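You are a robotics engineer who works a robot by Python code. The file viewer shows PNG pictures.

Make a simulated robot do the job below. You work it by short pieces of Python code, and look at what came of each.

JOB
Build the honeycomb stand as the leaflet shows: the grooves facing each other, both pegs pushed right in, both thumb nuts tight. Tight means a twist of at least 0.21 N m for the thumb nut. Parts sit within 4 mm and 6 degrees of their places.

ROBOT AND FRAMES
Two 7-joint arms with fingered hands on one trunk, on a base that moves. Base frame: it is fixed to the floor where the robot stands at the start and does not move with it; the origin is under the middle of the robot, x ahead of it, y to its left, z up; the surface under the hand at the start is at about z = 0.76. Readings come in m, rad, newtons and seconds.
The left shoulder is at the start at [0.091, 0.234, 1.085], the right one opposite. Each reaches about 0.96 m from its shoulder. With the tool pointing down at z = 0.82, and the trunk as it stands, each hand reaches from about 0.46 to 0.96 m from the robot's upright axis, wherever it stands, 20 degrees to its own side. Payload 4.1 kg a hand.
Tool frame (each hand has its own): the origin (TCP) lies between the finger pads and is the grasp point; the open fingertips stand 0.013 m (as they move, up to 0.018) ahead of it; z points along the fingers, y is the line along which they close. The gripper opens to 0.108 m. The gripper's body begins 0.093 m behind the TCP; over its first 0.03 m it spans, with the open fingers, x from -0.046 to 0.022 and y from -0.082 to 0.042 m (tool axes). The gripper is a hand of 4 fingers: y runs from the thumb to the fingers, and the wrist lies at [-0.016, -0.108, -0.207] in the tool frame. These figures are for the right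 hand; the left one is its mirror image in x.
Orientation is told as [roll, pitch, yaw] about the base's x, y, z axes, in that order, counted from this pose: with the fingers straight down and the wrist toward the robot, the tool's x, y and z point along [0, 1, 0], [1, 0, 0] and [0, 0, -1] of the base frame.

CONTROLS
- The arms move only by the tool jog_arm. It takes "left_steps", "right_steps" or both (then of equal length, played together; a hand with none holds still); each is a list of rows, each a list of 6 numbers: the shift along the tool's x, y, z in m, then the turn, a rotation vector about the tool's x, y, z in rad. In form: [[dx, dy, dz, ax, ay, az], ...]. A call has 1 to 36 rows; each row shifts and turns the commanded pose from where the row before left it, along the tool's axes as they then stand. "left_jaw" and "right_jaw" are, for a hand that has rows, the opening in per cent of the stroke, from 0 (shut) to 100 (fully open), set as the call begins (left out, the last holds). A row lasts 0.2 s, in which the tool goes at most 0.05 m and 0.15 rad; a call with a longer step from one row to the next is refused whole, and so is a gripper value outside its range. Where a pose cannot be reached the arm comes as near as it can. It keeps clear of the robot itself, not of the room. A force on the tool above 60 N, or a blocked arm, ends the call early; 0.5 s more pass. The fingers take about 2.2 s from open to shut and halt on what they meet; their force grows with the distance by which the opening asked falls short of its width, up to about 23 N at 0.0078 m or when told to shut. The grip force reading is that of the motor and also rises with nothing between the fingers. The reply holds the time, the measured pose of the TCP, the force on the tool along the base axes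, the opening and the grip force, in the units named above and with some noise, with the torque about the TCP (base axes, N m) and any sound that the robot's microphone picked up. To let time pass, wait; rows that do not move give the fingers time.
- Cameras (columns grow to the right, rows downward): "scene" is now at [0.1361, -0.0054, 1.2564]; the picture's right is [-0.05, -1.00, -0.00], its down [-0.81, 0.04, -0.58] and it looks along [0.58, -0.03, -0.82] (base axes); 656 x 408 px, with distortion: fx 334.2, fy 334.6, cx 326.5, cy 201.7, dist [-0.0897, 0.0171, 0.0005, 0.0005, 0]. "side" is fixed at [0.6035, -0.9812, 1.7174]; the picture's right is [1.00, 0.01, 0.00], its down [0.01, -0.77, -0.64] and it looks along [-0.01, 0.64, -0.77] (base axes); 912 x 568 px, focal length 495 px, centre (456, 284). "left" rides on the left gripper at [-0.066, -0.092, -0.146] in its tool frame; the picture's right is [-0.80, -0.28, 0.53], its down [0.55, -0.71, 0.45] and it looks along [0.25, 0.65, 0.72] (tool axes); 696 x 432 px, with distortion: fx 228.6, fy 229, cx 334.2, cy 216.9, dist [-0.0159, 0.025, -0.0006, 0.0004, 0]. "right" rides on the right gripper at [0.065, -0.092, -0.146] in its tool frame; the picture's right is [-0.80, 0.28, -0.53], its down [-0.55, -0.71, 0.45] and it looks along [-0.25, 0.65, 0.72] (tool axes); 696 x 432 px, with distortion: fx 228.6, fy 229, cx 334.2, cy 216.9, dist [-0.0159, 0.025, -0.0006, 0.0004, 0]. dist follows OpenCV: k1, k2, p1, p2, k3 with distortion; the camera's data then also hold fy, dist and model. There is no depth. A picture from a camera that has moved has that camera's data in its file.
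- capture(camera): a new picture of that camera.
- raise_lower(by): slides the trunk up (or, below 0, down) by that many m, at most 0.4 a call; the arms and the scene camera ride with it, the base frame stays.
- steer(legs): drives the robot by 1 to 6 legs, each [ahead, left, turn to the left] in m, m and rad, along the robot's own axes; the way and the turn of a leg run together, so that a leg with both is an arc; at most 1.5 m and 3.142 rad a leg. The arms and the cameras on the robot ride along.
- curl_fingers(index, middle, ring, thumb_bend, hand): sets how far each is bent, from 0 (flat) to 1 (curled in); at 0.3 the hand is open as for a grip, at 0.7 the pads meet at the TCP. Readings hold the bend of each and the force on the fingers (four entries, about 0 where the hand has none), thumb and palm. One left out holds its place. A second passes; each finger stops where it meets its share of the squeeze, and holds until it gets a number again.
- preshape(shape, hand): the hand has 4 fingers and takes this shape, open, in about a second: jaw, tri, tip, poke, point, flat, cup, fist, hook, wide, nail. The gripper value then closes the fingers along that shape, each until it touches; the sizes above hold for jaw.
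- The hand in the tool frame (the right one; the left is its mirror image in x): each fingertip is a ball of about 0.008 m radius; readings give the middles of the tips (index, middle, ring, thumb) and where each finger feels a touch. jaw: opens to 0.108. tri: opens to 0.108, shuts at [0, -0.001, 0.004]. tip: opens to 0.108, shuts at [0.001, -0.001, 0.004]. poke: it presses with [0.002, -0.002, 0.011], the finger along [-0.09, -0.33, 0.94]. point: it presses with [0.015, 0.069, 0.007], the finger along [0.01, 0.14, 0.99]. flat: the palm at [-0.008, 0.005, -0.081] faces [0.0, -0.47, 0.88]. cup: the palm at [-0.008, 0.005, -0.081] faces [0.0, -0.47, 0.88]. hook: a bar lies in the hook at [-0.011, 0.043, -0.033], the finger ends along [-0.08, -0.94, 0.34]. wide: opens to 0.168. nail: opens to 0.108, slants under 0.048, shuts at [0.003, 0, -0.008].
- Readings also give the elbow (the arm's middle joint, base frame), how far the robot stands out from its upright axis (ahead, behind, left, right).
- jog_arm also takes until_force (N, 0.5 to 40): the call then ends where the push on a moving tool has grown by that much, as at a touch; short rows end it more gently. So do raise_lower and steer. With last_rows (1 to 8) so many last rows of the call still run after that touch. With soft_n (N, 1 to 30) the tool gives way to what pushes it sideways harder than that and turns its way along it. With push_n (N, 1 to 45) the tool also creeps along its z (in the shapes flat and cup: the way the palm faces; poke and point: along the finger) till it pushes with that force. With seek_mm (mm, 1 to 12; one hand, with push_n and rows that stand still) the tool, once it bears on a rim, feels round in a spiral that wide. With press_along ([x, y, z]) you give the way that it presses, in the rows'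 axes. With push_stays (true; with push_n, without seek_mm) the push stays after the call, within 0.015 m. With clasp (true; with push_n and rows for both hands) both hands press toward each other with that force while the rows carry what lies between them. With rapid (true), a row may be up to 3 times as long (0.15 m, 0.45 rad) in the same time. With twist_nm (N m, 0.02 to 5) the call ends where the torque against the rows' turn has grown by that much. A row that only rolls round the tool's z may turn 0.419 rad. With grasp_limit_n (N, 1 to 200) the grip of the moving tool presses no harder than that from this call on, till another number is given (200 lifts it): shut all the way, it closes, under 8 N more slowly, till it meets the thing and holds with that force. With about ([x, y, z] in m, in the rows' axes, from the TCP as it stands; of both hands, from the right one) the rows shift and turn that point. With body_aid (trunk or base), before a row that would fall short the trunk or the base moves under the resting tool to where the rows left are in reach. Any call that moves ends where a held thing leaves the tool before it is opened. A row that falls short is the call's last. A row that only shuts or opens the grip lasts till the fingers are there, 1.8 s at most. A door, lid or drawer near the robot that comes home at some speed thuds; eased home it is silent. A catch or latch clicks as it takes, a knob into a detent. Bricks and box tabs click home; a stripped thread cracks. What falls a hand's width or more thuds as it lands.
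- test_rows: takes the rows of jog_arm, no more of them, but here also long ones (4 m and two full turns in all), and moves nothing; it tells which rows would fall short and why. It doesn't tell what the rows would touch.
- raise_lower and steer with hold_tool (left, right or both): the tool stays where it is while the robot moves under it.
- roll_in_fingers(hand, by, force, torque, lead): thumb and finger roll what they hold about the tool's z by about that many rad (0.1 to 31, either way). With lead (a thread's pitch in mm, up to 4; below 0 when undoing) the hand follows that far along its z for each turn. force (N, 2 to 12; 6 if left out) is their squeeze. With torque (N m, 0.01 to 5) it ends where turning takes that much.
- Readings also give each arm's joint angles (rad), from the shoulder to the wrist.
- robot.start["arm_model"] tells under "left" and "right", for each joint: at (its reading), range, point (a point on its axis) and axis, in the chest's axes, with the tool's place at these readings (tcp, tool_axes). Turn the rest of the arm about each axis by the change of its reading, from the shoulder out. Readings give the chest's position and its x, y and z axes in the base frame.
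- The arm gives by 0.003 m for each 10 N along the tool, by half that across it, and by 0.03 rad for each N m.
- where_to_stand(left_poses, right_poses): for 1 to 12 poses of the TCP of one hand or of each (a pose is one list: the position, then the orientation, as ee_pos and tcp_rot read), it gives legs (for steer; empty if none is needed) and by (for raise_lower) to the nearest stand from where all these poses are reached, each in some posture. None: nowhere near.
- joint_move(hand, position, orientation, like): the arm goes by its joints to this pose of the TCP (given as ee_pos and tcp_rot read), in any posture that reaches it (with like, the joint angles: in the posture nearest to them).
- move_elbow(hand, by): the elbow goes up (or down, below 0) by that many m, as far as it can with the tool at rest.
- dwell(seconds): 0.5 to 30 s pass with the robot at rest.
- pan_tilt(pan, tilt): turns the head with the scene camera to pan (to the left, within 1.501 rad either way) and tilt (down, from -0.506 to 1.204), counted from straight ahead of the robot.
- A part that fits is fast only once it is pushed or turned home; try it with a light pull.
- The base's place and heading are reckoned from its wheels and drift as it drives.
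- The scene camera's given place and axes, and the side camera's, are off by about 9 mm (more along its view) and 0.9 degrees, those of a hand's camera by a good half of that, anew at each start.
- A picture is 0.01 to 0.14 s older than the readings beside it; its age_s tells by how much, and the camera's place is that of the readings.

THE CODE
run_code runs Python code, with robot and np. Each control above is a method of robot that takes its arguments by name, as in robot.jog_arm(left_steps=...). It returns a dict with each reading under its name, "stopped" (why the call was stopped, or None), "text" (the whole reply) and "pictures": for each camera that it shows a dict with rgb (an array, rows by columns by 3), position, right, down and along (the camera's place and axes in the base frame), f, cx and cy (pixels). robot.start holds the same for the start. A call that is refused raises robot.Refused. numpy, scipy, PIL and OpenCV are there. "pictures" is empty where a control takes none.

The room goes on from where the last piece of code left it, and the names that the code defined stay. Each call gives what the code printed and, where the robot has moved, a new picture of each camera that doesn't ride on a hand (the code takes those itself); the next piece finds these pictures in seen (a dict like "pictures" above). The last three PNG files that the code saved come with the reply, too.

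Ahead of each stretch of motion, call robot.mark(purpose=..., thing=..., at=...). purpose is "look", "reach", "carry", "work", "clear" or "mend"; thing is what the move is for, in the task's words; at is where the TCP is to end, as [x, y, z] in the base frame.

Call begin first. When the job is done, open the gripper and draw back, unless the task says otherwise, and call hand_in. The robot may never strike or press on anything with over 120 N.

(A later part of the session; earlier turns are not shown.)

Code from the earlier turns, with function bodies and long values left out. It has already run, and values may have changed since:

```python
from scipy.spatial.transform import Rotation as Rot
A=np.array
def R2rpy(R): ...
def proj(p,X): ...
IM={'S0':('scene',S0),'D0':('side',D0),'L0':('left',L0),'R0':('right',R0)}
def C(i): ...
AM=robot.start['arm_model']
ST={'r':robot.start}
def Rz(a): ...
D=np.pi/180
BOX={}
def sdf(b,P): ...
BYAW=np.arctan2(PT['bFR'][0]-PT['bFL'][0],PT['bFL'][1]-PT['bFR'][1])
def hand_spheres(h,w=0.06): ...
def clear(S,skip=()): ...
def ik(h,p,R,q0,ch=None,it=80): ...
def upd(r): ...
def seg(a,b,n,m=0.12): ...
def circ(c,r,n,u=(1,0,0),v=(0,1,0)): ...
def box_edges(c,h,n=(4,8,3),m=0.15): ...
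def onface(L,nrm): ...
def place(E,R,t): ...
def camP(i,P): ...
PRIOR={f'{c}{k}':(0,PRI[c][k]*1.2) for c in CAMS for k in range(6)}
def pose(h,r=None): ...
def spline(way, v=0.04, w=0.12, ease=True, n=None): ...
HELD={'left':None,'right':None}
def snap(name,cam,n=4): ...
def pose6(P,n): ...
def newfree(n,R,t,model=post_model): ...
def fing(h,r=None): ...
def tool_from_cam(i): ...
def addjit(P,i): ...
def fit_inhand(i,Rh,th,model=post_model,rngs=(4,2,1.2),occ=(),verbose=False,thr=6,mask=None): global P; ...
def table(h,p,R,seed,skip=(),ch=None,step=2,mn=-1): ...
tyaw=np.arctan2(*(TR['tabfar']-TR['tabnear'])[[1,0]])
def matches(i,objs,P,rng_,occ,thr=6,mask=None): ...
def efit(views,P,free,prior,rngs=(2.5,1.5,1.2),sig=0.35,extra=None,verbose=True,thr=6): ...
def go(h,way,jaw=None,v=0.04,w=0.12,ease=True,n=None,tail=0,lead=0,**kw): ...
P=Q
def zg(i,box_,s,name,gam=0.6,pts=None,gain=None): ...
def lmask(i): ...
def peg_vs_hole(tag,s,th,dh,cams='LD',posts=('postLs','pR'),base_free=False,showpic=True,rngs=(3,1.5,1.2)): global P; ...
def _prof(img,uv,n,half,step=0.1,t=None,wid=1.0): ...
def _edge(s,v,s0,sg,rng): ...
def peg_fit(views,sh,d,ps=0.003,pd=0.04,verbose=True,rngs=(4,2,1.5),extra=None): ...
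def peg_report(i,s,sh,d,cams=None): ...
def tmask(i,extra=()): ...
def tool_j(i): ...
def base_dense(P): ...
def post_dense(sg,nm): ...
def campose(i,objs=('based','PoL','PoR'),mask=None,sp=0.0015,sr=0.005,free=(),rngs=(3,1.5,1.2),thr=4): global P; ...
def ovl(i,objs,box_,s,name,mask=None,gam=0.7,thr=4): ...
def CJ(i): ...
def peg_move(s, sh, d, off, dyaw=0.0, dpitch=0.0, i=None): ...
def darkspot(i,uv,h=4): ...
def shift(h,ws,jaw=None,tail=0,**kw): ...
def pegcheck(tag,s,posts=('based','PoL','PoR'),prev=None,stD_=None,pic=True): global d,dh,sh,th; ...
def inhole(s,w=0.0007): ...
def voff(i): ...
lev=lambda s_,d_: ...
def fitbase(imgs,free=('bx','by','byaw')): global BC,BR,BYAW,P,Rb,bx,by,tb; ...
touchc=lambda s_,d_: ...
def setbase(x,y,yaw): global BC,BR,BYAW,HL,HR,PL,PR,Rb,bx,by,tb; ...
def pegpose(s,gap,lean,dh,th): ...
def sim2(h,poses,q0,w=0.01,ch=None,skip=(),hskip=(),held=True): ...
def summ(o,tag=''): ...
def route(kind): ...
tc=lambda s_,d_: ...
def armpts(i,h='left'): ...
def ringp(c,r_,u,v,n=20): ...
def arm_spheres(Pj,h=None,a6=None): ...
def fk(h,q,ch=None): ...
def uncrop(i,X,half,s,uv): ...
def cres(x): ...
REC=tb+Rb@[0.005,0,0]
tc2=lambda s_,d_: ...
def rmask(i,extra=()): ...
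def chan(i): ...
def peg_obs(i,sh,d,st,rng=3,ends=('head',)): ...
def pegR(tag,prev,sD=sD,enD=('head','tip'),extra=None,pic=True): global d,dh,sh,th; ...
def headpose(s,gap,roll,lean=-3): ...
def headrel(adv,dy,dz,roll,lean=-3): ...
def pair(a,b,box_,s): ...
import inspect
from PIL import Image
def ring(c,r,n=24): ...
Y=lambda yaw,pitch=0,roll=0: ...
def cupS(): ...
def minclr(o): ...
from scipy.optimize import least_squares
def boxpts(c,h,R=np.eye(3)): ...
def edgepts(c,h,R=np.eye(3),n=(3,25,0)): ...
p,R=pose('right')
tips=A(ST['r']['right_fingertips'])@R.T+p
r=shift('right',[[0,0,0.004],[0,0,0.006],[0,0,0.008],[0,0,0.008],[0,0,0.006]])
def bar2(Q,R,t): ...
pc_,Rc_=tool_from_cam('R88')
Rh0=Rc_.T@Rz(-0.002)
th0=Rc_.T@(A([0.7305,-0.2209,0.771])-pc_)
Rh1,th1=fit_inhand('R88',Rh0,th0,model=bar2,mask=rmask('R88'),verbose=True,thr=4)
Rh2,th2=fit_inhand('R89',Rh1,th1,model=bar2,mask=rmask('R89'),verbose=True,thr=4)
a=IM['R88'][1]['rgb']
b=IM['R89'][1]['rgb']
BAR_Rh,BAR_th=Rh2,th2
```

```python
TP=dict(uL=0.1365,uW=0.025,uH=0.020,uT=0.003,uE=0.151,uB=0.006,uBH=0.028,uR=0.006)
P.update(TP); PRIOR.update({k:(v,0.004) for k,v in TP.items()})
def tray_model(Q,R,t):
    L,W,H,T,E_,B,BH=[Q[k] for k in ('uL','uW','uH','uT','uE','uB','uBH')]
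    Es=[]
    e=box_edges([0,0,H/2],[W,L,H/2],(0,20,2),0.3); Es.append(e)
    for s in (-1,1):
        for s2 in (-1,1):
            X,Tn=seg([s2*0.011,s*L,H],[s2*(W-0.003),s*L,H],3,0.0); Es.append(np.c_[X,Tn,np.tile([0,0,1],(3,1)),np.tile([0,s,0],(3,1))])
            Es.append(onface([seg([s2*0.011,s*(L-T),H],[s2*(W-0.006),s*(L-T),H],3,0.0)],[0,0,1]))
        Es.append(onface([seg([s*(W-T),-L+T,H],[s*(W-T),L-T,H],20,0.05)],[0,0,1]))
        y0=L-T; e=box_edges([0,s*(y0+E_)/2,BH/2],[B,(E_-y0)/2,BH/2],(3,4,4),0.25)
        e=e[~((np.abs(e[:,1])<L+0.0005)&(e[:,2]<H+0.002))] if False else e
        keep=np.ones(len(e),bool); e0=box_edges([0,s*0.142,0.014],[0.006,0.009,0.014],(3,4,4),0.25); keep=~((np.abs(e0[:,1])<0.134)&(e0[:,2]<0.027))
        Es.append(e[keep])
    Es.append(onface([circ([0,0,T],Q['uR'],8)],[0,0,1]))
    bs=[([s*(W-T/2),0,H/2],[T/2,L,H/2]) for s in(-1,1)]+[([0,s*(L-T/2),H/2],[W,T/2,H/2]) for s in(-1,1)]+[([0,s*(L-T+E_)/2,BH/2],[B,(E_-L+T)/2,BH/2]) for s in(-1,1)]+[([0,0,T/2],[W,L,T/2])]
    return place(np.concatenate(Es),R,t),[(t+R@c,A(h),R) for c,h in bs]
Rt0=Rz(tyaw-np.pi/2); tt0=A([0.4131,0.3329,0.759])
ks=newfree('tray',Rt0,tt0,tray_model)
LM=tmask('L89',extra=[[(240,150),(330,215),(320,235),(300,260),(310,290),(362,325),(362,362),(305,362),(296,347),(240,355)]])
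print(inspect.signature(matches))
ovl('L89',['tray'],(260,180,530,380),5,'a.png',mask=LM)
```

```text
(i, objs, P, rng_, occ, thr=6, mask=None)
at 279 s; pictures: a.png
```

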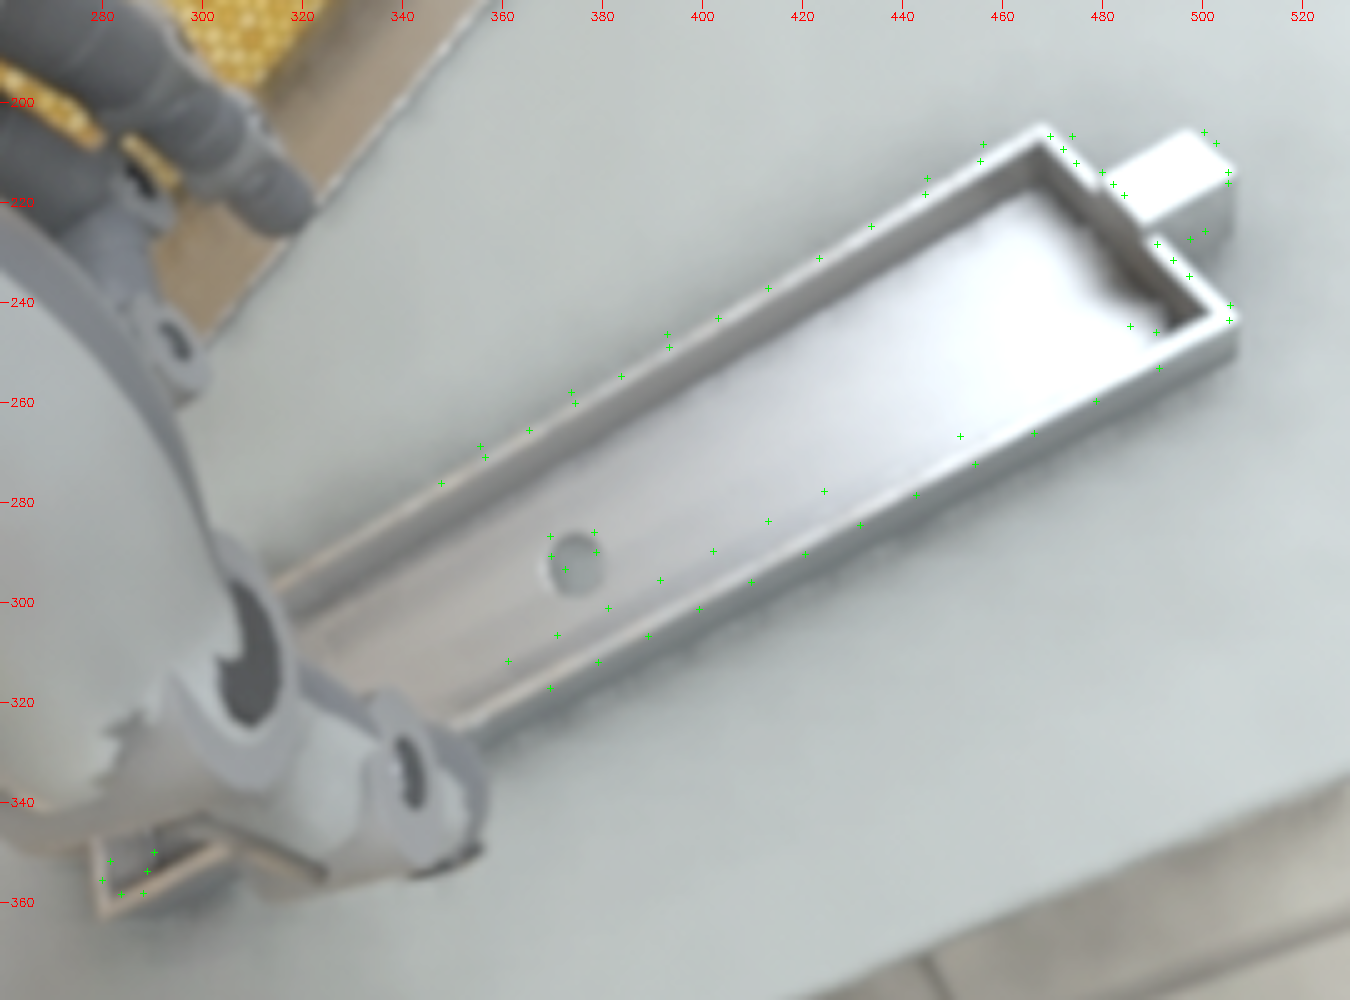

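```python
print(Rt0[:,0],Rt0[:,1])
# model: y along world +x, x along world -y
def tpts(Q):
    L,W,H,T,E_,B,BH=[Q[k] for k in ('uL','uW','uH','uT','uE','uB','uBH')]
    return dict(nR=[W,-L,H],nL=[-W,-L,H],fL=[-W,L,H],fR=[W,L,H],nLb=[-W,-L,0],tR=[B,-E_,BH],tL=[-B,-E_,BH],tRi=[B,-L+T,BH],tLi=[-B,-L+T,BH],hole=[0,0,0.002])
obs={'L89':dict(nR=(467.8,203.6),nL=(508,242.8),fL=(279.5,364),nLb=(507,251.5),tR=(497,204.5),tL=(507,213.5),tRi=(479.5,215.3),tLi=(488.3,224.5),hole=(374.6,292.7)),
     'S0':dict(fL=(131,182.3),fR=(156.3,181.3),nL=(76.5,319.7),nR=(108,321),hole=(125.3,247.3))}
fr=['tray_x','tray_y','tray_c','uL','uW','uH','uE','uB','uBH']
def res(x):
    Q=dict(P); Q.update(zip(fr,x)); R,t=pose6(Q,'tray'); pt=tpts(Q); r=[]
    for i,o in obs.items():
        for k,uv in o.items(): r+=list((proj(camP(i,Q),R@A(pt[k])+t)[0]-uv)*(1 if i=='L89' else 0.3))
    return A(r)
s=least_squares(res,[P[k] for k in fr],x_scale=0.001); print(dict(zip(fr,np.round(s.x,4))),np.round(s.fun,1))
P.update(zip(fr,s.x))
V={'L89':(['tray'],[],LM),'S0':(['tray'],[]),'S89':(['tray'],[]),'S1':(['tray'],[])}
pr=dict(PRIOR); jk=[f'j{i}_{k}' for i in V for k in range(6)]
for i in V: addjit(P,i)
pr=dict(PRIOR); pr.update({k:(0,0.0015 if int(k[-1])<3 else 0.004) for k in jk})
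P=efit(V,P,fr+['uT','uR']+jk,pr,rngs=(1.5,1.2,1.0),thr=4)
print({i:np.round([P[f'j{i}_{k}']*1e3 for k in range(6)],1) for i in V})
ovl('L89',['tray'],(260,180,530,380),5,'a.png',mask=LM)
```

```text
[-0.0277 -0.9996 -0.    ] [ 0.9996 -0.0277  0.    ]
{'tray_x': np.float64(0.415), 'tray_y': np.float64(0.337), 'tray_c': np.float64(0.0016), 'uL': np.float64(0.1363), 'uW': np.float64(0.0261), 'uH': np.float64(0.0211), 'uE': np.float64(0.1512), 'uB': np.float64(0.0059), 'uBH': np.float64(0.0294)} [ 0.6 -0.   0.1  0.3 -0.1  0.   0.4 -0.4  0.1  0.2  0.1  0.1 -0.8 -0.  -0.5 -0.1  0.  -0.1 -0.2 -0.1 -0.2  0.1 -0.3  0.1 -0.3  0.1 -0.2  0.1]
{'L89': (101, 0.18), 'S0': (180, 0.19), 'S89': (146, 0.13), 'S1': (182, 0.16)}
tray_x=0.4153(1.4) tray_y=0.3363(1.3) tray_c=-0.0010(2.2) uL=0.1343(0.2) uW=0.0253(0.1) uH=0.0206(0.2) uE=0.1504(0.3) uB=0.0059(0.1) uBH=0.0311(0.3) uT=0.0008(0.1) uR=0.0071(0.2)
{'L89': array([-0. , -0.3,  0.3,  4.7, -3.7,  1.9]), 'S0': array([-0.1,  0.1,  0.4,  0.3, -1.9,  0.1]), 'S89': array([-0.4, -0.2,  0.5,  1.3, -1.3,  0.6]), 'S1': array([ 0.1, -0.1, -1. ,  1.1, -1.7,  0.6])}
at 279 s; pictures: a.png
```

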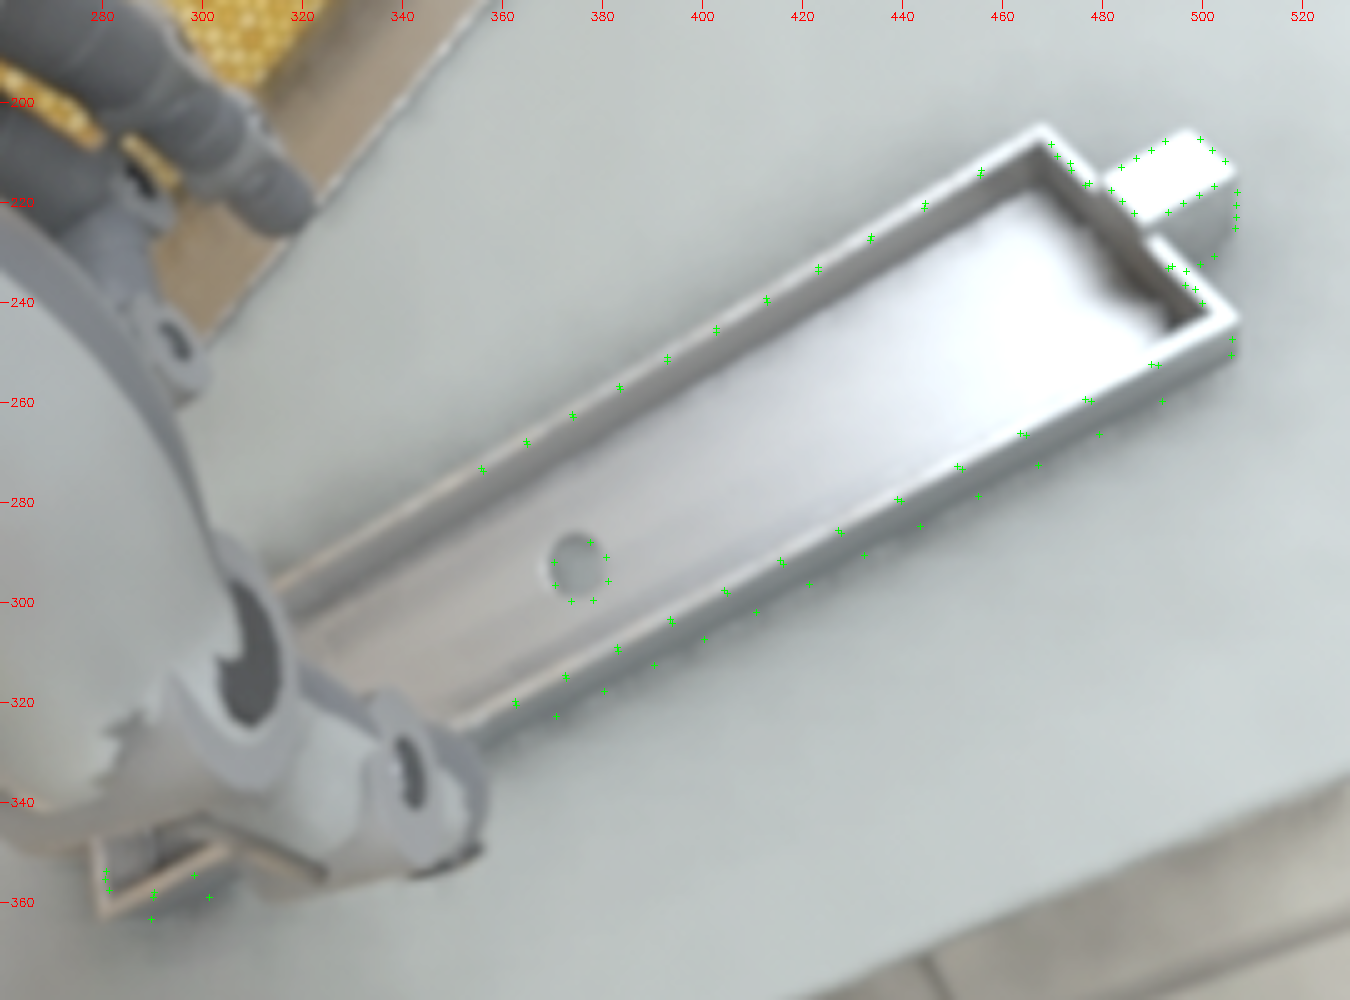

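```python
P.update(dict(zip(fr,s.x))); P.update(uT=0.002,uH=0.020,uW=0.026,uL=0.136,uE=0.151,uB=0.006,uBH=0.030,uR=0.007)
for k in range(6): P[f'jL89_{k}']=0.
Rtr,ttr=pose6(P,'tray'); print(ttr,np.arctan2(Rtr[1,1],Rtr[0,1])/D)
def lineS(n,half,z,r,xs=(0,)): return A([[x_,y_,z,r] for x_ in np.linspace(-half,half,n) for y_ in xs])
BOX.pop('bar0',None)
S=lineS(19,0.17,0.008,0.012,(-0.008,0.008)); HELD['right']=S
st=pose('right'); qR=A(ST['r']['right_joint angles'])
Rw_=st[1]
wayR=[(A([0.732,-0.22,0.90]),Rw_),(A([0.732,-0.26,0.99]),Rw_),(A([0.732,-0.42,1.01]),Rw_),(A([0.725,-0.66,0.99]),Rw_)]
o=sim2('right',spline([st]+wayR,v=0.03),qR,w=0.035,hskip=('table',)); summ(o,'R wait'); qRw=o[-1][0]
qL=A(ST['r']['left_joint angles'])
ytr=np.arctan2(Rtr[1,1],Rtr[0,1])/D-90
RL=Y(ytr); pL=A([ttr[0],ttr[1],0.777])-RL@A([0.004,0,0])
wayL=[(pL+[0,0,0.03],RL),(pL,RL)]
o=sim2('left',spline([pose('left')]+wayL),qL,w=0.072,hskip=('table','tray0')); summ(o,'L pick'); q1=o[-1][0]
HELD['left']=np.r_[lineS(15,0.125,0.006,0.012,(-0.016,0.016)),lineS(2,0.143,0.0,0.008)]+[0.004,0,0,0]
Rf=Y(BYAW/D); pf=A([REC[0],REC[1],0.881+0.017])-Rf@A([0.004,0,0])
way=[(pL,RL),(pL+[0,0,0.08],RL),(A([0.45,0.29,1.0]),Y(-80)),(A([0.53,0.10,1.12]),Y(-45)),(A([0.575,-0.13,1.14]),Y(-8)),(pf+[0,0,0.235],Rf),(pf+[0,0,0.20],Rf)]
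o=sim2('left',spline(way),q1,w=0.05,hskip=('table','tray0')); summ(o,'L carry')
for x in o: print(np.round(x[0],2),x[1],x[2],x[3],x[4],np.round(x[5],2))
o=sim2('left',spline([way[-1],(pf,Rf)]),o[-1][0],w=0.05,held=False); summ(o,'L down')
for x in o: print(np.round(x[0],2),x[1],x[2],x[3],np.round(x[5],2))
```

```text
[0.415 0.337 0.759] -1.4945376359256495
R wait 22 arm (0.028, 'postR', 2) hand (0.04, 'wall', 14) held (0.057, 'base', 0) bad [] marg 0.65 dq 0.10 q [ 0.56  1.24 -1.02  1.64  0.8  -0.58  0.86] elb [ 0.31 -0.77  1.32]
L pick 5 arm (0.166, 'tray0', 4) hand (0.077, 'combst', 4) held (9, None, 0) bad [] marg 0.54 dq 0.09 q [ 0.58  1.21 -1.99  1.11  0.07  0.81  0.27] elb [0.29 0.39 1.29]
L carry 25 arm (0.182, 'tray0', 0) hand (0.045, 'studL', 17) held (0.01, 'studR', 24) bad [13, 14, 15, 16] marg 0.00 dq 1.26 q [ 1.73  0.39 -1.96  2.17  0.8  -1.37  2.45] elb [0.55 0.03 1.49]
[ 0.61  1.25 -2.    1.18  0.05  0.79  0.29] True (0.182, 'tray0') (0.087, 'combst') (0.084, 'combst') [0.29 0.39 1.31]
[ 0.65  1.33 -2.01  1.28  0.01  0.77  0.32] True (0.209, 'tray0') (0.1, 'combst') (0.085, 'combst') [0.29 0.4  1.33]
[ 0.71  1.42 -2.02  1.38 -0.04  0.75  0.36] True (0.243, 'tray0') (0.109, 'comb0') (0.098, 'combst') [0.28 0.41 1.37]
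[ 0.77  1.5  -2.03  1.49 -0.07  0.73  0.44] True (0.276, 'tray0') (0.105, 'comb0') (0.113, 'comb0') [0.27 0.42 1.4 ]
[ 0.85  1.58 -2.05  1.59 -0.11  0.7   0.54] True (0.292, 'comb0') (0.105, 'comb0') (0.107, 'comb0') [0.26 0.42 1.43]
[ 0.93  1.64 -2.06  1.67 -0.16  0.67  0.65] True (0.305, 'comb0') (0.105, 'comb0') (0.104, 'comb0') [0.25 0.42 1.45]
[ 1.    1.69 -2.07  1.74 -0.22  0.64  0.78] True (0.316, 'comb0') (0.106, 'comb0') (0.106, 'comb0') [0.24 0.42 1.47]
[ 1.06  1.73 -2.07  1.83 -0.25  0.57  0.91] True (0.326, 'comb0') (0.11, 'comb0') (0.112, 'comb0') [0.23 0.42 1.48]
[ 1.13  1.76 -2.08  1.91 -0.3   0.49  1.08] True (0.333, 'comb0') (0.12, 'comb0') (0.12, 'comb0') [0.23 0.42 1.5 ]
[ 1.22  1.77 -2.1   1.99 -0.39  0.4   1.3 ] True (0.337, 'comb0') (0.136, 'comb0') (0.131, 'comb0') [0.23 0.42 1.5 ]
[ 1.34  1.75 -2.15  2.05 -0.54  0.3   1.58] True (0.338, 'comb0') (0.156, 'comb0') (0.147, 'easel') [0.24 0.42 1.51]
[ 1.45  1.71 -2.18  2.09 -0.8   0.23  2.  ] True (0.34, 'wall') (0.173, 'comb0') (0.123, 'easel') [0.25 0.41 1.52]
[ 1.61  1.64 -2.24  2.11 -1.24  0.2   2.62] True (0.322, 'wall') (0.162, 'postL') (0.11, 'easel') [0.29 0.4  1.53]
[ 1.92  1.45 -2.57  2.11 -1.38  0.05  3.  ] False (0.296, 'wall') (0.134, 'postL') (0.106, 'postL') [0.34 0.36 1.58]
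[ 1.92  1.37 -2.57  2.09 -1.24  0.    3.  ] False (0.28, 'wall') (0.107, 'postL') (0.077, 'postL') [0.37 0.34 1.58]
[ 1.93  1.27 -2.57  2.06 -1.08 -0.05  3.  ] False (0.263, 'wall') (0.08, 'studL') (0.051, 'studL') [0.4  0.32 1.59]
[ 1.71  1.21 -2.3   2.48  0.18 -0.82  1.85] False (0.257, 'studL') (0.056, 'studL') (0.035, 'studL') [0.43 0.31 1.54]
[ 1.68  1.08 -2.19  2.49  0.3  -0.99  1.95] True (0.242, 'studL') (0.045, 'studL') (0.034, 'studL') [0.46 0.28 1.53]
[ 1.71  0.94 -2.15  2.48  0.41 -1.12  2.09] True (0.232, 'studL') (0.049, 'studL') (0.036, 'studL') [0.49 0.23 1.53]
[ 1.74  0.8  -2.09  2.44  0.53 -1.22  2.22] True (0.229, 'studL') (0.056, 'studL') (0.036, 'studL') [0.52 0.18 1.53]
[ 1.77  0.66 -2.02  2.38  0.66 -1.28  2.3 ] True (0.229, 'studL') (0.08, 'studL') (0.036, 'studL') [0.54 0.13 1.53]
[ 1.79  0.52 -1.96  2.29  0.78 -1.33  2.36] True (0.223, 'wall') (0.112, 'postL') (0.034, 'studL') [0.54 0.08 1.52]
[ 1.79  0.44 -1.92  2.22  0.86 -1.37  2.41] True (0.22, 'wall') (0.131, 'postL') (0.04, 'studL') [0.55 0.04 1.52]
[ 1.77  0.41 -1.94  2.2   0.85 -1.38  2.43] True (0.217, 'wall') (0.124, 'postL') (0.028, 'studR') [0.55 0.04 1.51]
[ 1.73  0.39 -1.96  2.17  0.8  -1.37  2.45] True (0.215, 'wall') (0.117, 'postL') (0.01, 'studR') [0.55 0.03 1.49]
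L down 8 arm (0.047, 'easel', 7) hand (0.045, 'cup', 7) held (9, None, 0) bad [] marg 0.36 dq 0.07 q [ 1.37  0.19 -2.17  1.77  0.5  -1.27  2.5 ] elb [0.54 0.01 1.32]
[ 1.71  0.37 -1.98  2.15  0.78 -1.37  2.46] True (0.208, 'studL') (0.113, 'postL') [0.55 0.03 1.48]
[ 1.67  0.35 -2.01  2.12  0.73 -1.36  2.47] True (0.189, 'easel') (0.111, 'postL') [0.55 0.03 1.46]
[ 1.61  0.31 -2.05  2.06  0.68 -1.35  2.49] True (0.16, 'easel') (0.107, 'postL') [0.55 0.02 1.43]
[ 1.56  0.28 -2.09  2.01  0.64 -1.34  2.5 ] True (0.132, 'easel') (0.101, 'postL') [0.55 0.02 1.41]
[ 1.51  0.25 -2.12  1.94  0.59 -1.32  2.51] True (0.105, 'easel') (0.096, 'postR') [0.55 0.01 1.38]
[ 1.45  0.22 -2.16  1.87  0.56 -1.29  2.51] True (0.078, 'easel') (0.084, 'cup') [0.55 0.01 1.36]
[ 1.4   0.2  -2.18  1.81  0.52 -1.28  2.51] True (0.057, 'easel') (0.059, 'cup') [0.54 0.01 1.34]
[ 1.37  0.19 -2.17  1.77  0.5  -1.27  2.5 ] True (0.047, 'easel') (0.045, 'cup') [0.54 0.01 1.32]
at 279 s; pictures: none, as the robot has not moved
```

```python
res=[]
for y1 in (-91,-85):
 for y2 in (-90,-80,-70):
  for y3 in (-70,-55,-40):
   for x2 in (0.53,0.58):
    way=[(pL,RL),(pL+[0.005,0,0.08],RL),(A([0.47,0.29,1.0]),Y(y1)),(A([x2,0.10,1.12]),Y(y2)),(A([0.60,-0.11,1.145]),Y(y3)),(pf+[0.005,0.02,0.245],Y(-10)),(pf+[0,0,0.215],Rf)]
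    o=sim2('left',spline(way),q1,w=0.05,hskip=('table','tray0'))
    dq=max(np.abs(o[k+1][0]-o[k][0]).max() for k in range(len(o)-1))
    res.append((min(x[6] for x in o)-dq,y1,y2,y3,x2,o,way))
res.sort(key=lambda t:-t[0])
for t in res[:5]: summ(t[5],str(t[1:5]))
for x in res[0][5]: print(np.round(x[0],2),x[1],x[2],x[3],x[4],np.round(x[5],2))
```

```text
(-85, -90, -70, 0.53) 31 arm (0.182, 'tray0', 0) hand (0.045, 'studL', 16) held (0.022, 'studL', 30) bad [] marg 0.07 dq 0.29 q [ 1.89  0.36 -2.06  2.19  0.86 -1.24  2.54] elb [0.54 0.01 1.54]
(-91, -90, -70, 0.53) 31 arm (0.182, 'tray0', 0) hand (0.045, 'studL', 16) held (0.022, 'studL', 30) bad [] marg 0.07 dq 0.29 q [ 1.89  0.36 -2.06  2.19  0.86 -1.24  2.54] elb [0.54 0.01 1.54]
(-91, -80, -70, 0.53) 31 arm (0.182, 'tray0', 0) hand (0.045, 'studL', 16) held (0.022, 'studL', 30) bad [] marg 0.07 dq 0.29 q [ 1.89  0.36 -2.06  2.19  0.86 -1.24  2.54] elb [0.54 0.01 1.54]
(-85, -80, -70, 0.53) 31 arm (0.182, 'tray0', 0) hand (0.045, 'studL', 16) held (0.022, 'studL', 30) bad [] marg 0.07 dq 0.29 q [ 1.89  0.36 -2.06  2.19  0.86 -1.24  2.54] elb [0.54 0.01 1.54]
(-91, -70, -70, 0.53) 31 arm (0.182, 'tray0', 0) hand (0.046, 'studL', 16) held (0.022, 'studL', 30) bad [] marg 0.07 dq 0.29 q [ 1.89  0.36 -2.06  2.19  0.86 -1.24  2.54] elb [0.54 0.01 1.54]
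[ 0.61  1.25 -2.    1.18  0.05  0.79  0.29] True (0.182, 'tray0') (0.087, 'combst') (0.084, 'combst') [0.29 0.39 1.31]
[ 0.66  1.33 -2.01  1.28  0.01  0.77  0.32] True (0.211, 'tray0') (0.1, 'combst') (0.086, 'combst') [0.29 0.4  1.34]
[ 0.72  1.41 -2.03  1.37 -0.04  0.76  0.38] True (0.245, 'tray0') (0.107, 'comb0') (0.1, 'combst') [0.28 0.41 1.37]
[ 0.8   1.49 -2.05  1.46 -0.09  0.75  0.45] True (0.275, 'comb0') (0.101, 'comb0') (0.11, 'comb0') [0.28 0.42 1.4 ]
[ 0.89  1.55 -2.07  1.55 -0.14  0.74  0.56] True (0.287, 'comb0') (0.1, 'comb0') (0.102, 'comb0') [0.27 0.42 1.43]
[ 0.98  1.6  -2.08  1.61 -0.2   0.73  0.68] True (0.3, 'comb0') (0.098, 'comb0') (0.097, 'comb0') [0.27 0.42 1.45]
[ 1.06  1.63 -2.09  1.67 -0.26  0.71  0.79] True (0.311, 'comb0') (0.1, 'comb0') (0.1, 'comb0') [0.26 0.42 1.47]
[ 1.15  1.65 -2.1   1.72 -0.34  0.72  0.9 ] True (0.312, 'wall') (0.107, 'comb0') (0.105, 'comb0') [0.26 0.42 1.48]
[ 1.23  1.66 -2.11  1.78 -0.42  0.71  1.02] True (0.301, 'wall') (0.12, 'comb0') (0.116, 'comb0') [0.27 0.41 1.49]
[ 1.31  1.65 -2.11  1.84 -0.49  0.7   1.15] True (0.29, 'wall') (0.14, 'comb0') (0.134, 'comb0') [0.27 0.41 1.5 ]
[ 1.39  1.63 -2.11  1.89 -0.55  0.68  1.27] True (0.279, 'wall') (0.16, 'comb0') (0.154, 'comb0') [0.29 0.41 1.5 ]
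[ 1.45  1.58 -2.11  1.93 -0.59  0.65  1.39] True (0.268, 'wall') (0.175, 'postL') (0.164, 'easel') [0.3  0.4  1.51]
[ 1.5   1.52 -2.11  1.96 -0.62  0.62  1.48] True (0.256, 'wall') (0.148, 'postL') (0.142, 'easel') [0.33 0.39 1.51]
[ 1.55  1.45 -2.12  1.98 -0.64  0.54  1.62] True (0.249, 'wall') (0.118, 'postL') (0.121, 'easel') [0.35 0.37 1.52]
[ 1.61  1.36 -2.14  1.99 -0.65  0.45  1.76] True (0.24, 'wall') (0.085, 'studL') (0.096, 'postL') [0.38 0.35 1.52]
[ 1.67  1.26 -2.18  1.99 -0.66  0.35  1.91] True (0.226, 'wall') (0.054, 'studL') (0.061, 'studL') [0.41 0.33 1.53]
[ 1.72  1.15 -2.19  1.97 -0.68  0.27  2.07] True (0.21, 'wall') (0.045, 'studL') (0.04, 'studL') [0.44 0.3  1.54]
[ 1.77  1.05 -2.22  1.95 -0.72  0.2   2.24] True (0.199, 'wall') (0.056, 'studL') (0.041, 'studL') [0.47 0.26 1.55]
[ 1.83  0.97 -2.26  1.94 -0.77  0.13  2.41] True (0.193, 'wall') (0.051, 'studL') (0.042, 'studL') [0.48 0.23 1.57]
[ 1.94  0.86 -2.39  1.98 -0.72 -0.03  2.56] True (0.203, 'wall') (0.05, 'studL') (0.048, 'studL') [0.49 0.19 1.59]
[ 2.02  0.77 -2.49  2.04 -0.49 -0.19  2.5 ] True (0.222, 'studL') (0.053, 'studL') (0.055, 'studL') [0.5  0.15 1.61]
[ 2.04  0.72 -2.5   2.12 -0.22 -0.33  2.37] True (0.214, 'studL') (0.062, 'studL') (0.062, 'studL') [0.5  0.13 1.62]
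[ 2.    0.71 -2.42  2.2   0.08 -0.49  2.19] True (0.207, 'studL') (0.072, 'studL') (0.065, 'studL') [0.51 0.13 1.61]
[ 1.93  0.71 -2.29  2.25  0.3  -0.67  2.06] True (0.206, 'studL') (0.083, 'studL') (0.066, 'studL') [0.51 0.14 1.59]
[ 1.89  0.68 -2.2   2.28  0.43 -0.82  2.07] True (0.209, 'studL') (0.095, 'studL') (0.063, 'studL') [0.52 0.13 1.57]
[ 1.9   0.63 -2.17  2.28  0.5  -0.92  2.16] True (0.214, 'studL') (0.107, 'studL') (0.058, 'studL') [0.53 0.11 1.57]
[ 1.91  0.57 -2.14  2.28  0.59 -1.    2.25] True (0.221, 'studL') (0.12, 'studL') (0.051, 'studL') [0.53 0.08 1.57]
[ 1.92  0.51 -2.11  2.27  0.69 -1.08  2.34] True (0.23, 'studL') (0.129, 'postL') (0.044, 'studL') [0.53 0.06 1.57]
[ 1.92  0.45 -2.08  2.24  0.77 -1.16  2.43] True (0.232, 'wall') (0.128, 'postL') (0.035, 'studL') [0.53 0.04 1.56]
[ 1.9   0.39 -2.07  2.21  0.83 -1.21  2.5 ] True (0.228, 'wall') (0.124, 'postL') (0.028, 'studL') [0.54 0.02 1.55]
[ 1.89  0.36 -2.06  2.19  0.86 -1.24  2.54] True (0.226, 'wall') (0.122, 'postL') (0.022, 'studL') [0.54 0.01 1.54]
at 279 s; pictures: none, as the robot has not moved
```

```python
def tilt(R): return np.arccos(np.clip(-R[2,2],-1,1))/D
top=(pf+[0,0,0.225],Rf)
print('above posts'); outs=table('left',top[0],Rf,[1.73,0.39,-1.96,2.17,0.8,-1.37,2.45],step=2)
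print('bottom'); outb=table('left',pf,Rf,[1.37,0.19,-2.17,1.77,0.5,-1.27,2.5],step=1,mn=0.0)
```

```text
above posts
     [ 2.3   0.12 -2.41  2.18  0.83 -0.76  2.92] [ 0.46 -0.11  1.65] (0.238, 'studL')
     [ 2.17  0.23 -2.29  2.19  0.87 -0.93  2.76] [ 0.49 -0.07  1.62] (0.238, 'studL')
     [ 2.02  0.32 -2.15  2.2   0.89 -1.11  2.62] [ 0.52 -0.02  1.58] (0.238, 'studL')
     [ 1.86  0.39 -2.01  2.2   0.87 -1.29  2.49] [0.54 0.02 1.54] (0.224, 'wall')
     [ 1.69  0.43 -1.85  2.2   0.83 -1.46  2.37] [0.55 0.05 1.48] (0.214, 'wall')
     [ 1.51  0.44 -1.7   2.19  0.77 -1.62  2.23] [0.55 0.08 1.42] (0.214, 'wall')
     [ 1.34  0.43 -1.55  2.18  0.69 -1.77  2.09] [0.54 0.09 1.35] (0.202, 'studL')
     [ 1.17  0.38 -1.41  2.16  0.58 -1.89  1.93] [0.53 0.09 1.29] (0.169, 'studL')
     [ 1.02  0.31 -1.28  2.13  0.44 -1.99  1.76] [0.5  0.08 1.23] (0.136, 'studL')
bottom
     [ 1.71 -0.07 -2.54  1.78  0.63 -0.95  2.95] [ 0.52 -0.11  1.41] (0.075, 'easel')
     [ 1.65 -0.01 -2.47  1.78  0.61 -1.02  2.86] [ 0.53 -0.09  1.4 ] (0.069, 'easel')
     [ 1.58  0.05 -2.4   1.78  0.6  -1.09  2.77] [ 0.54 -0.06  1.38] (0.064, 'easel')
     [ 1.51  0.1  -2.33  1.78  0.57 -1.15  2.68] [ 0.54 -0.04  1.37] (0.057, 'easel')
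     [ 1.44  0.15 -2.25  1.78  0.54 -1.21  2.59] [ 0.54 -0.01  1.34] (0.052, 'easel')
     [ 1.37  0.19 -2.18  1.77  0.5  -1.27  2.5 ] [0.54 0.01 1.32] (0.047, 'easel')
     [ 1.29  0.23 -2.1   1.77  0.46 -1.32  2.41] [0.53 0.03 1.3 ] (0.042, 'easel')
     [ 1.21  0.25 -2.02  1.76  0.42 -1.37  2.32] [0.52 0.05 1.28] (0.038, 'easel')
     [ 1.13  0.27 -1.94  1.75  0.37 -1.41  2.23] [0.51 0.06 1.25] (0.035, 'easel')
     [ 1.05  0.29 -1.85  1.74  0.32 -1.45  2.14] [0.5  0.07 1.23] (0.033, 'easel')
     [ 0.97  0.29 -1.77  1.73  0.27 -1.48  2.05] [0.48 0.08 1.2 ] (0.031, 'easel')
     [ 0.89  0.29 -1.69  1.72  0.21 -1.5   1.96] [0.46 0.09 1.18] (0.03, 'easel')
     [ 0.82  0.28 -1.61  1.71  0.15 -1.52  1.86] [0.44 0.09 1.16] (0.029, 'easel')
     [ 0.74  0.26 -1.52  1.69  0.09 -1.54  1.77] [0.42 0.09 1.14] (0.03, 'easel')
     [ 0.66  0.24 -1.44  1.68  0.02 -1.54  1.68] [0.4  0.09 1.12] (0.029, 'easel')
     [ 0.59  0.21 -1.36  1.66 -0.04 -1.54  1.59] [0.38 0.08 1.1 ] (0.011, 'easel')
     [-0.   -0.35 -0.63  1.51 -0.7  -1.21  0.73] [ 0.17 -0.1   1.06] (0.002, 'easel')
at 279 s; pictures: none, as the robot has not moved
```

```python
from scipy.interpolate import CubicSpline
def alld(S,skip=()):
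    return np.min([sdf(b,S[:,:3])-S[:,3] for n,b in BOX.items() if n not in skip],0)
def jpath(h,qa,qb,nv=2,N=22,w=0.05,skip=(),mh=0.05,mo=0.045,ma=0.06,wt=0.02,init=None,endfree=2,ch=None):
    lo,hi=A(AM[h]['range']).T; Hs=hand_spheres(h,w); ss=np.linspace(0,1,nv+2); u=np.linspace(0,1,N+1)[1:-1]
    x0=np.concatenate([qa+(qb-qa)*t for t in ss[1:-1]]) if init is None else init
    def path(x): return CubicSpline(ss,np.r_[[qa],x.reshape(nv,7),[qb]],bc_type='natural')
    def res(x):
        f=path(x); r=[]; Q=f(u); pp=[]
        for k,q in enumerate(Q):
            p,R,Pj,_=fk(h,q,ch); pp.append(p); fade=min(1,(k+1)/(endfree+1),(len(Q)-k)/(endfree+1))
            S=Hs.copy(); S[:,:3]=S[:,:3]@R.T+p; r.append(40*max(0,mh*fade-alld(S,skip).min())); r.append(40*max(0,ma*fade-alld(arm_spheres(Pj),skip).min()))
            if HELD[h] is not None: S=HELD[h].copy(); S[:,:3]=S[:,:3]@R.T+p; r.append(40*max(0,mo*fade-alld(S,skip).min()))
            r+=list(wt*R[:2,2]/D); r+=list(3*np.maximum(0,0.085*(hi-lo)-np.minimum(q-lo,hi-q)))
        Qf=f(np.linspace(0,1,N+1)); r+=list(0.5*np.diff(Qf,axis=0).ravel()); r+=list(3*np.diff(Qf,2,axis=0).ravel()); r+=list(30*np.diff(A(pp),2,axis=0).ravel())
        return A(r)
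    s=least_squares(res,x0,max_nfev=25,diff_step=1e-3); return path(s.x),s
def jposes(h,f,v=0.04,w=0.12,ch=None):
    u=np.linspace(0,1,200); F=[fk(h,q,ch)[:2] for q in f(u)]
    d=[max(np.linalg.norm(F[i+1][0]-F[i][0])/v,np.linalg.norm(Rot.from_matrix(F[i][1].T@F[i+1][1]).as_rotvec())/w) for i in range(199)]
    s=np.r_[0,np.cumsum(d)]; N=int(np.ceil(s[-1])); return [fk(h,f(np.interp(x,s,u)),ch)[:2] for x in np.linspace(0,s[-1],N+1)[1:]]
qa,ok=ik(h:='left',pL+[0,0,0.06],RL,q1); qb,ok2=ik('left',top[0],Rf,[1.8,0.4,-1.97,2.2,0.86,-1.33,2.45]); print(ok,ok2,qa,qb)
f,s=jpath('left',qa,qb,skip=('tray0','table'))
ps=jposes('left',f); o=sim2('left',ps,qa,w=0.05,hskip=('table','tray0')); summ(o)
for (p,R),x in zip(ps,o): print(np.round(p,3),np.round(R2rpy(R)/D if isinstance(R2rpy(R),np.ndarray) else A(R2rpy(R))/D),np.round(x[0],2),x[3],x[4])
```

```text
True True [ 0.673   1.3605 -2.014   1.3158 -0.0057  0.7625  0.334 ] [ 1.8104  0.4038 -1.9627  2.2019  0.8619 -1.339   2.4578]
 24 arm (0.093, 'studL', 15) hand (0.027, 'comb0', 3) held (-0.022, 'comb0', 5) bad [] marg 0.28 dq 0.17 q [ 1.38  0.43 -1.59  2.18  0.71 -1.73  2.13] elb [0.55 0.09 1.37]
[0.448 0.323 0.835] [  1.   1. -85.] [ 0.7   1.33 -1.99  1.33  0.04  0.68  0.42] (0.082, 'combst') (0.083, 'combst')
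[0.484 0.307 0.834] [  1.   2. -78.] [ 0.73  1.31 -1.97  1.35  0.09  0.59  0.51] (0.059, 'comb0') (0.069, 'combst')
[0.518 0.29  0.836] [  1.   3. -72.] [ 0.75  1.28 -1.95  1.36  0.14  0.5   0.6 ] (0.034, 'comb0') (0.048, 'combst')
[0.551 0.272 0.84 ] [  1.   3. -65.] [ 0.78  1.25 -1.93  1.38  0.19  0.42  0.68] (0.027, 'comb0') (0.022, 'combst')
[0.582 0.253 0.846] [  1.   2. -58.] [ 0.81  1.22 -1.91  1.4   0.25  0.33  0.76] (0.045, 'comb0') (-0.013, 'comb0')
[0.612 0.232 0.853] [  0.   2. -51.] [ 0.84  1.2  -1.89  1.43  0.3   0.23  0.84] (0.067, 'comb0') (-0.022, 'comb0')
[0.64  0.209 0.862] [ -1.   2. -45.] [ 0.86  1.17 -1.86  1.45  0.35  0.13  0.92] (0.074, 'comb0') (0.015, 'comb0')
[0.666 0.182 0.874] [ -2.   1. -38.] [ 0.89  1.14 -1.82  1.48  0.4   0.02  1.  ] (0.085, 'comb0') (0.062, 'comb0')
[0.689 0.152 0.888] [ -3.   1. -32.] [ 0.92  1.1  -1.79  1.52  0.44 -0.09  1.08] (0.086, 'wall') (0.065, 'wall')
[0.706 0.12  0.903] [ -4.   1. -27.] [ 0.95  1.07 -1.75  1.56  0.47 -0.21  1.15] (0.067, 'wall') (0.056, 'wall')
[0.718 0.086 0.92 ] [ -5.   2. -24.] [ 0.97  1.04 -1.72  1.61  0.49 -0.32  1.21] (0.055, 'wall') (0.049, 'wall')
[0.724 0.052 0.938] [ -4.   2. -23.] [ 1.01  1.01 -1.7   1.67  0.49 -0.44  1.25] (0.048, 'wall') (0.046, 'wall')
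[0.725 0.017 0.958] [ -3.   2. -22.] [ 1.05  0.98 -1.69  1.73  0.48 -0.54  1.29] (0.047, 'wall') (0.044, 'wall')
[ 0.721 -0.016  0.979] [ -2.   1. -23.] [ 1.09  0.95 -1.69  1.8   0.48 -0.65  1.32] (0.05, 'wall') (0.046, 'wall')
[ 0.714 -0.048  1.001] [ -0.   1. -24.] [ 1.13  0.92 -1.68  1.86  0.47 -0.75  1.34] (0.052, 'studL') (0.049, 'wall')
[ 0.703 -0.08   1.023] [  1.   0. -25.] [ 1.17  0.89 -1.68  1.93  0.46 -0.84  1.36] (0.064, 'studL') (0.056, 'wall')
[ 0.69  -0.11   1.045] [  3.  -0. -27.] [ 1.21  0.85 -1.68  2.    0.46 -0.94  1.38] (0.056, 'postL') (0.064, 'postL')
[ 0.674 -0.139  1.066] [  4.  -1. -27.] [ 1.25  0.81 -1.67  2.06  0.47 -1.04  1.42] (0.048, 'postL') (0.063, 'postL')
[ 0.656 -0.169  1.084] [  3.  -1. -26.] [ 1.28  0.76 -1.65  2.11  0.5  -1.14  1.48] (0.055, 'postL') (0.062, 'postL')
[ 0.634 -0.199  1.1  ] [  2.  -0. -23.] [ 1.31  0.69 -1.63  2.15  0.55 -1.26  1.57] (0.078, 'postL') (0.059, 'postL')
[ 0.612 -0.225  1.111] [  1.   1. -16.] [ 1.32  0.6  -1.59  2.17  0.6  -1.41  1.71] (0.108, 'postL') (0.046, 'studR')
[ 0.597 -0.241  1.117] [  0.   2. -10.] [ 1.33  0.53 -1.57  2.18  0.64 -1.54  1.84] (0.125, 'postL') (0.03, 'studL')
[ 0.587 -0.25   1.12 ] [ 0.  1. -3.] [ 1.33  0.48 -1.55  2.18  0.67 -1.66  1.96] (0.126, 'postL') (0.027, 'studL')
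[ 0.58  -0.254  1.123] [-0.  0.  4.] [ 1.38  0.43 -1.59  2.18  0.71 -1.73  2.13] (0.126, 'postL') (0.031, 'studL')
at 279 s; pictures: none, as the robot has not moved
```

```python
import time
def score(o,k0=2,k1=2):
    dq=max(np.abs(o[k+1][0]-o[k][0]).max() for k in range(len(o)-1)); mg=min(x[6] for x in o)
    cl=min(min(x[2][0],x[3][0],x[4][0]) for x in o[k0:len(o)-k1])
    return min(cl,0.045)*20+min(mg,0.25)*2-max(dq-0.16,0)*3-0.01*len(o)-sum(not x[1] for x in o)
def mk(x):
    return [(pL,RL),(pL+[0.004,0,0.07],RL),(A([x[0],x[1],x[2]]),Y(x[3]*300)),(A([x[4],x[5],x[6]]),Y(x[7]*300)),(A([x[8],x[9],x[10]]),Y(x[11]*300)),(pf+[0,0,0.228],Rf)]
x=A([0.48,0.31,0.96,-60/300,0.58,0.14,1.06,-20/300,0.61,-0.08,1.14,0/300]); rng=np.random.default_rng(0)
def ev(x):
    o=sim2('left',spline(mk(x)),q1,w=0.05,hskip=('table','tray0')); return score(o,2,3)-0.3*max(0,o[-1][0][2]+1.95),o
b,ob=ev(x); summ(ob,str(b)); t0=time.time(); n=0
while time.time()-t0<60:
    x2=x+rng.normal(0,0.02,12)*(rng.random(12)<0.4); s2,o2=ev(x2); n+=1
    if s2>b: x,b,ob=x2,s2,o2
print(n,np.round(x,3)); summ(ob,str(b)); xtray=x
for (p,R),t in zip(spline(mk(x)),ob): print(np.round(p,3),np.round(A(R2rpy(R))/D),np.round(t[0],2),t[3],t[4])
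```

```text
-0.1502364589742088 25 arm (0.183, 'tray0', 0) hand (0.043, 'studL', 19) held (0.009, 'studL', 15) bad [] marg 0.08 dq 0.20 q [ 1.41  0.44 -1.6   2.19  0.73 -1.71  2.15] elb [0.55 0.08 1.38]
160 [ 0.481  0.292  0.984 -0.223  0.618  0.201  1.049 -0.121  0.727 -0.164  1.193  0.056]
1.1257656892522836 27 arm (0.168, 'wall', 20) hand (0.05, 'wall', 20) held (0.034, 'studL', 26) bad [] marg 0.31 dq 0.16 q [ 1.79  0.41 -1.94  2.2   0.86 -1.36  2.44] elb [0.55 0.04 1.51]
[0.411 0.337 0.795] [  0.   0. -91.] [ 0.61  1.25 -2.    1.18  0.05  0.79  0.29] (0.087, 'combst') (0.084, 'combst')
[0.413 0.337 0.827] [  0.   0. -91.] [ 0.66  1.33 -2.01  1.28  0.01  0.77  0.33] (0.1, 'combst') (0.086, 'combst')
[0.418 0.336 0.864] [  0.   0. -89.] [ 0.71  1.42 -2.02  1.39 -0.02  0.74  0.39] (0.106, 'comb0') (0.104, 'combst')
[0.43  0.329 0.902] [  0.   0. -83.] [ 0.77  1.51 -2.01  1.52 -0.01  0.68  0.49] (0.099, 'comb0') (0.118, 'comb0')
[0.447 0.316 0.939] [  0.   0. -77.] [ 0.84  1.59 -2.01  1.63 -0.02  0.61  0.61] (0.098, 'comb0') (0.111, 'comb0')
[0.468 0.301 0.97 ] [  0.   0. -70.] [ 0.91  1.64 -2.02  1.71 -0.03  0.54  0.74] (0.093, 'comb0') (0.104, 'comb0')
[0.491 0.286 0.992] [  0.   0. -64.] [ 0.97  1.66 -2.02  1.78 -0.03  0.46  0.86] (0.088, 'comb0') (0.087, 'comb0')
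[0.521 0.269 1.008] [  0.   0. -57.] [ 1.04  1.65 -2.02  1.82 -0.02  0.36  1.  ] (0.086, 'comb0') (0.077, 'comb0')
[0.557 0.25  1.021] [  0.   0. -51.] [ 1.12  1.62 -2.05  1.84 -0.02  0.25  1.15] (0.098, 'comb0') (0.083, 'comb0')
[0.59  0.228 1.034] [  0.   0. -44.] [ 1.22  1.57 -2.09  1.86 -0.01  0.14  1.3 ] (0.121, 'comb0') (0.096, 'comb0')
[0.615 0.204 1.047] [  0.   0. -37.] [ 1.32  1.52 -2.15  1.91  0.02  0.    1.42] (0.13, 'comb0') (0.111, 'comb0')
[0.632 0.177 1.062] [  0.   0. -32.] [ 1.42  1.48 -2.21  1.97  0.1  -0.13  1.48] (0.145, 'comb0') (0.122, 'wall')
[0.648 0.145 1.079] [  0.   0. -27.] [ 1.48  1.43 -2.2   2.05  0.24 -0.29  1.48] (0.128, 'wall') (0.086, 'postL')
[0.663 0.109 1.097] [  0.   0. -22.] [ 1.53  1.37 -2.17  2.1   0.33 -0.45  1.54] (0.113, 'wall') (0.059, 'postL')
[0.677 0.071 1.115] [  0.   0. -17.] [ 1.58  1.29 -2.15  2.14  0.42 -0.59  1.63] (0.099, 'wall') (0.058, 'postL')
[0.69  0.031 1.133] [  0.   0. -11.] [ 1.64  1.19 -2.12  2.16  0.51 -0.73  1.72] (0.087, 'wall') (0.075, 'studL')
[ 0.701 -0.01   1.15 ] [ 0.  0. -6.] [ 1.69  1.09 -2.08  2.16  0.61 -0.85  1.81] (0.077, 'wall') (0.101, 'wall')
[ 0.711 -0.049  1.165] [ 0.  0. -1.] [ 1.74  0.98 -2.04  2.14  0.72 -0.96  1.9 ] (0.069, 'wall') (0.101, 'wall')
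[ 0.718 -0.087  1.178] [0. 0. 4.] [ 1.78  0.88 -2.    2.1   0.83 -1.05  1.98] (0.06, 'wall') (0.081, 'wall')
[ 0.723 -0.121  1.187] [0. 0. 9.] [ 1.81  0.78 -1.97  2.05  0.93 -1.12  2.06] (0.053, 'wall') (0.065, 'wall')
[ 0.726 -0.15   1.192] [ 0.  0. 14.] [ 1.83  0.69 -1.93  2.    1.02 -1.19  2.13] (0.05, 'wall') (0.051, 'wall')
[ 0.725 -0.175  1.192] [ 0.  0. 16.] [ 1.84  0.62 -1.91  1.96  1.06 -1.23  2.16] (0.051, 'wall') (0.049, 'wall')
[ 0.707 -0.197  1.185] [ 0.  0. 13.] [ 1.84  0.59 -1.91  1.98  1.04 -1.23  2.18] (0.068, 'wall') (0.071, 'wall')
[ 0.676 -0.217  1.171] [ 0.  0. 10.] [ 1.83  0.55 -1.91  2.05  0.99 -1.26  2.24] (0.099, 'wall') (0.09, 'studL')
[ 0.636 -0.235  1.153] [0. 0. 7.] [ 1.82  0.5  -1.92  2.12  0.94 -1.3   2.33] (0.138, 'wall') (0.057, 'studL')
[ 0.6   -0.247  1.136] [0. 0. 5.] [ 1.8   0.45 -1.93  2.18  0.89 -1.34  2.4 ] (0.131, 'postL') (0.039, 'studL')
[ 0.58  -0.254  1.126] [0. 0. 4.] [ 1.79  0.41 -1.94  2.2   0.86 -1.36  2.44] (0.128, 'postL') (0.034, 'studL')
at 279 s; pictures: none, as the robot has not moved
```

```python
st=pose('right'); Rw_=st[1]
wayR=[(A([0.731,-0.215,0.90]),Rw_),(A([0.731,-0.25,0.99]),Rw_),(A([0.728,-0.42,1.015]),Rw_),(A([0.72,-0.66,0.99]),Rw_)]
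o=sim2('right',spline([st]+wayR,v=0.035),ST['r']['right_joint angles'],w=0.035,hskip=('table',)); summ(o,'R wait')
robot.mark(purpose='carry',thing='top bar',at=[0.72,-0.66,0.99])
r=go('right',wayR,v=0.035); fing('right')
snap('R90','right',4)
Rh3,th3=fit_inhand('R90',BAR_Rh,BAR_th,model=bar2,mask=rmask('R90'),verbose=False,thr=4)
Image.fromarray(IM['R90'][1]['rgb']).save('a.png')
```

```text
R wait 20 arm (0.03, 'postR', 2) hand (0.045, 'wall', 10) held (0.057, 'base', 0) bad [] marg 0.63 dq 0.11 q [ 0.54  1.25 -1.    1.66  0.79 -0.59  0.87] elb [ 0.3  -0.77  1.32]
  go right 20 rows; stopped None err [-1.2 -0.8 -1.8] [ 0.2  0.1 -0.5] F [-0.2, -0.8, -0.7] w 0.0305 q [0.536, 1.253, -1.009, 1.669, 0.766, -0.586, 0.897] elb [0.3, -0.7711, 1.3133]  clr (0.165, 'wall')
   tips [[0.0092, 0.0208, 0.0051], [-0.0085, 0.0208, 0.0036], [-0.0278, 0.0215, -0.0001], [-0.0018, -0.0262, 0.0036]] 
   touch [[0.0089, 0.0167, 0.0037], [-0.009, 0.0161, 0.0036], [-0.0273, 0.0145, -0.0003], [-0.0026, -0.0198, 0.0031]] ff [4.6, 2.8, 2.0, 0.1, 9.5, 0.1] w 0.0305 g 9.9 F [-0.2, -0.8, -0.7] T [0.03, 0.01, 0.04]
R90 in-hand change deg [ 2.52 -0.47 -0.14] TCP in obj [2.9 3.5 2.4] world t [ 0.715  -0.6654  0.9855] axis [0.0514 0.0051 0.9987]
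at 283 s; pictures: scene, side, a.png
```

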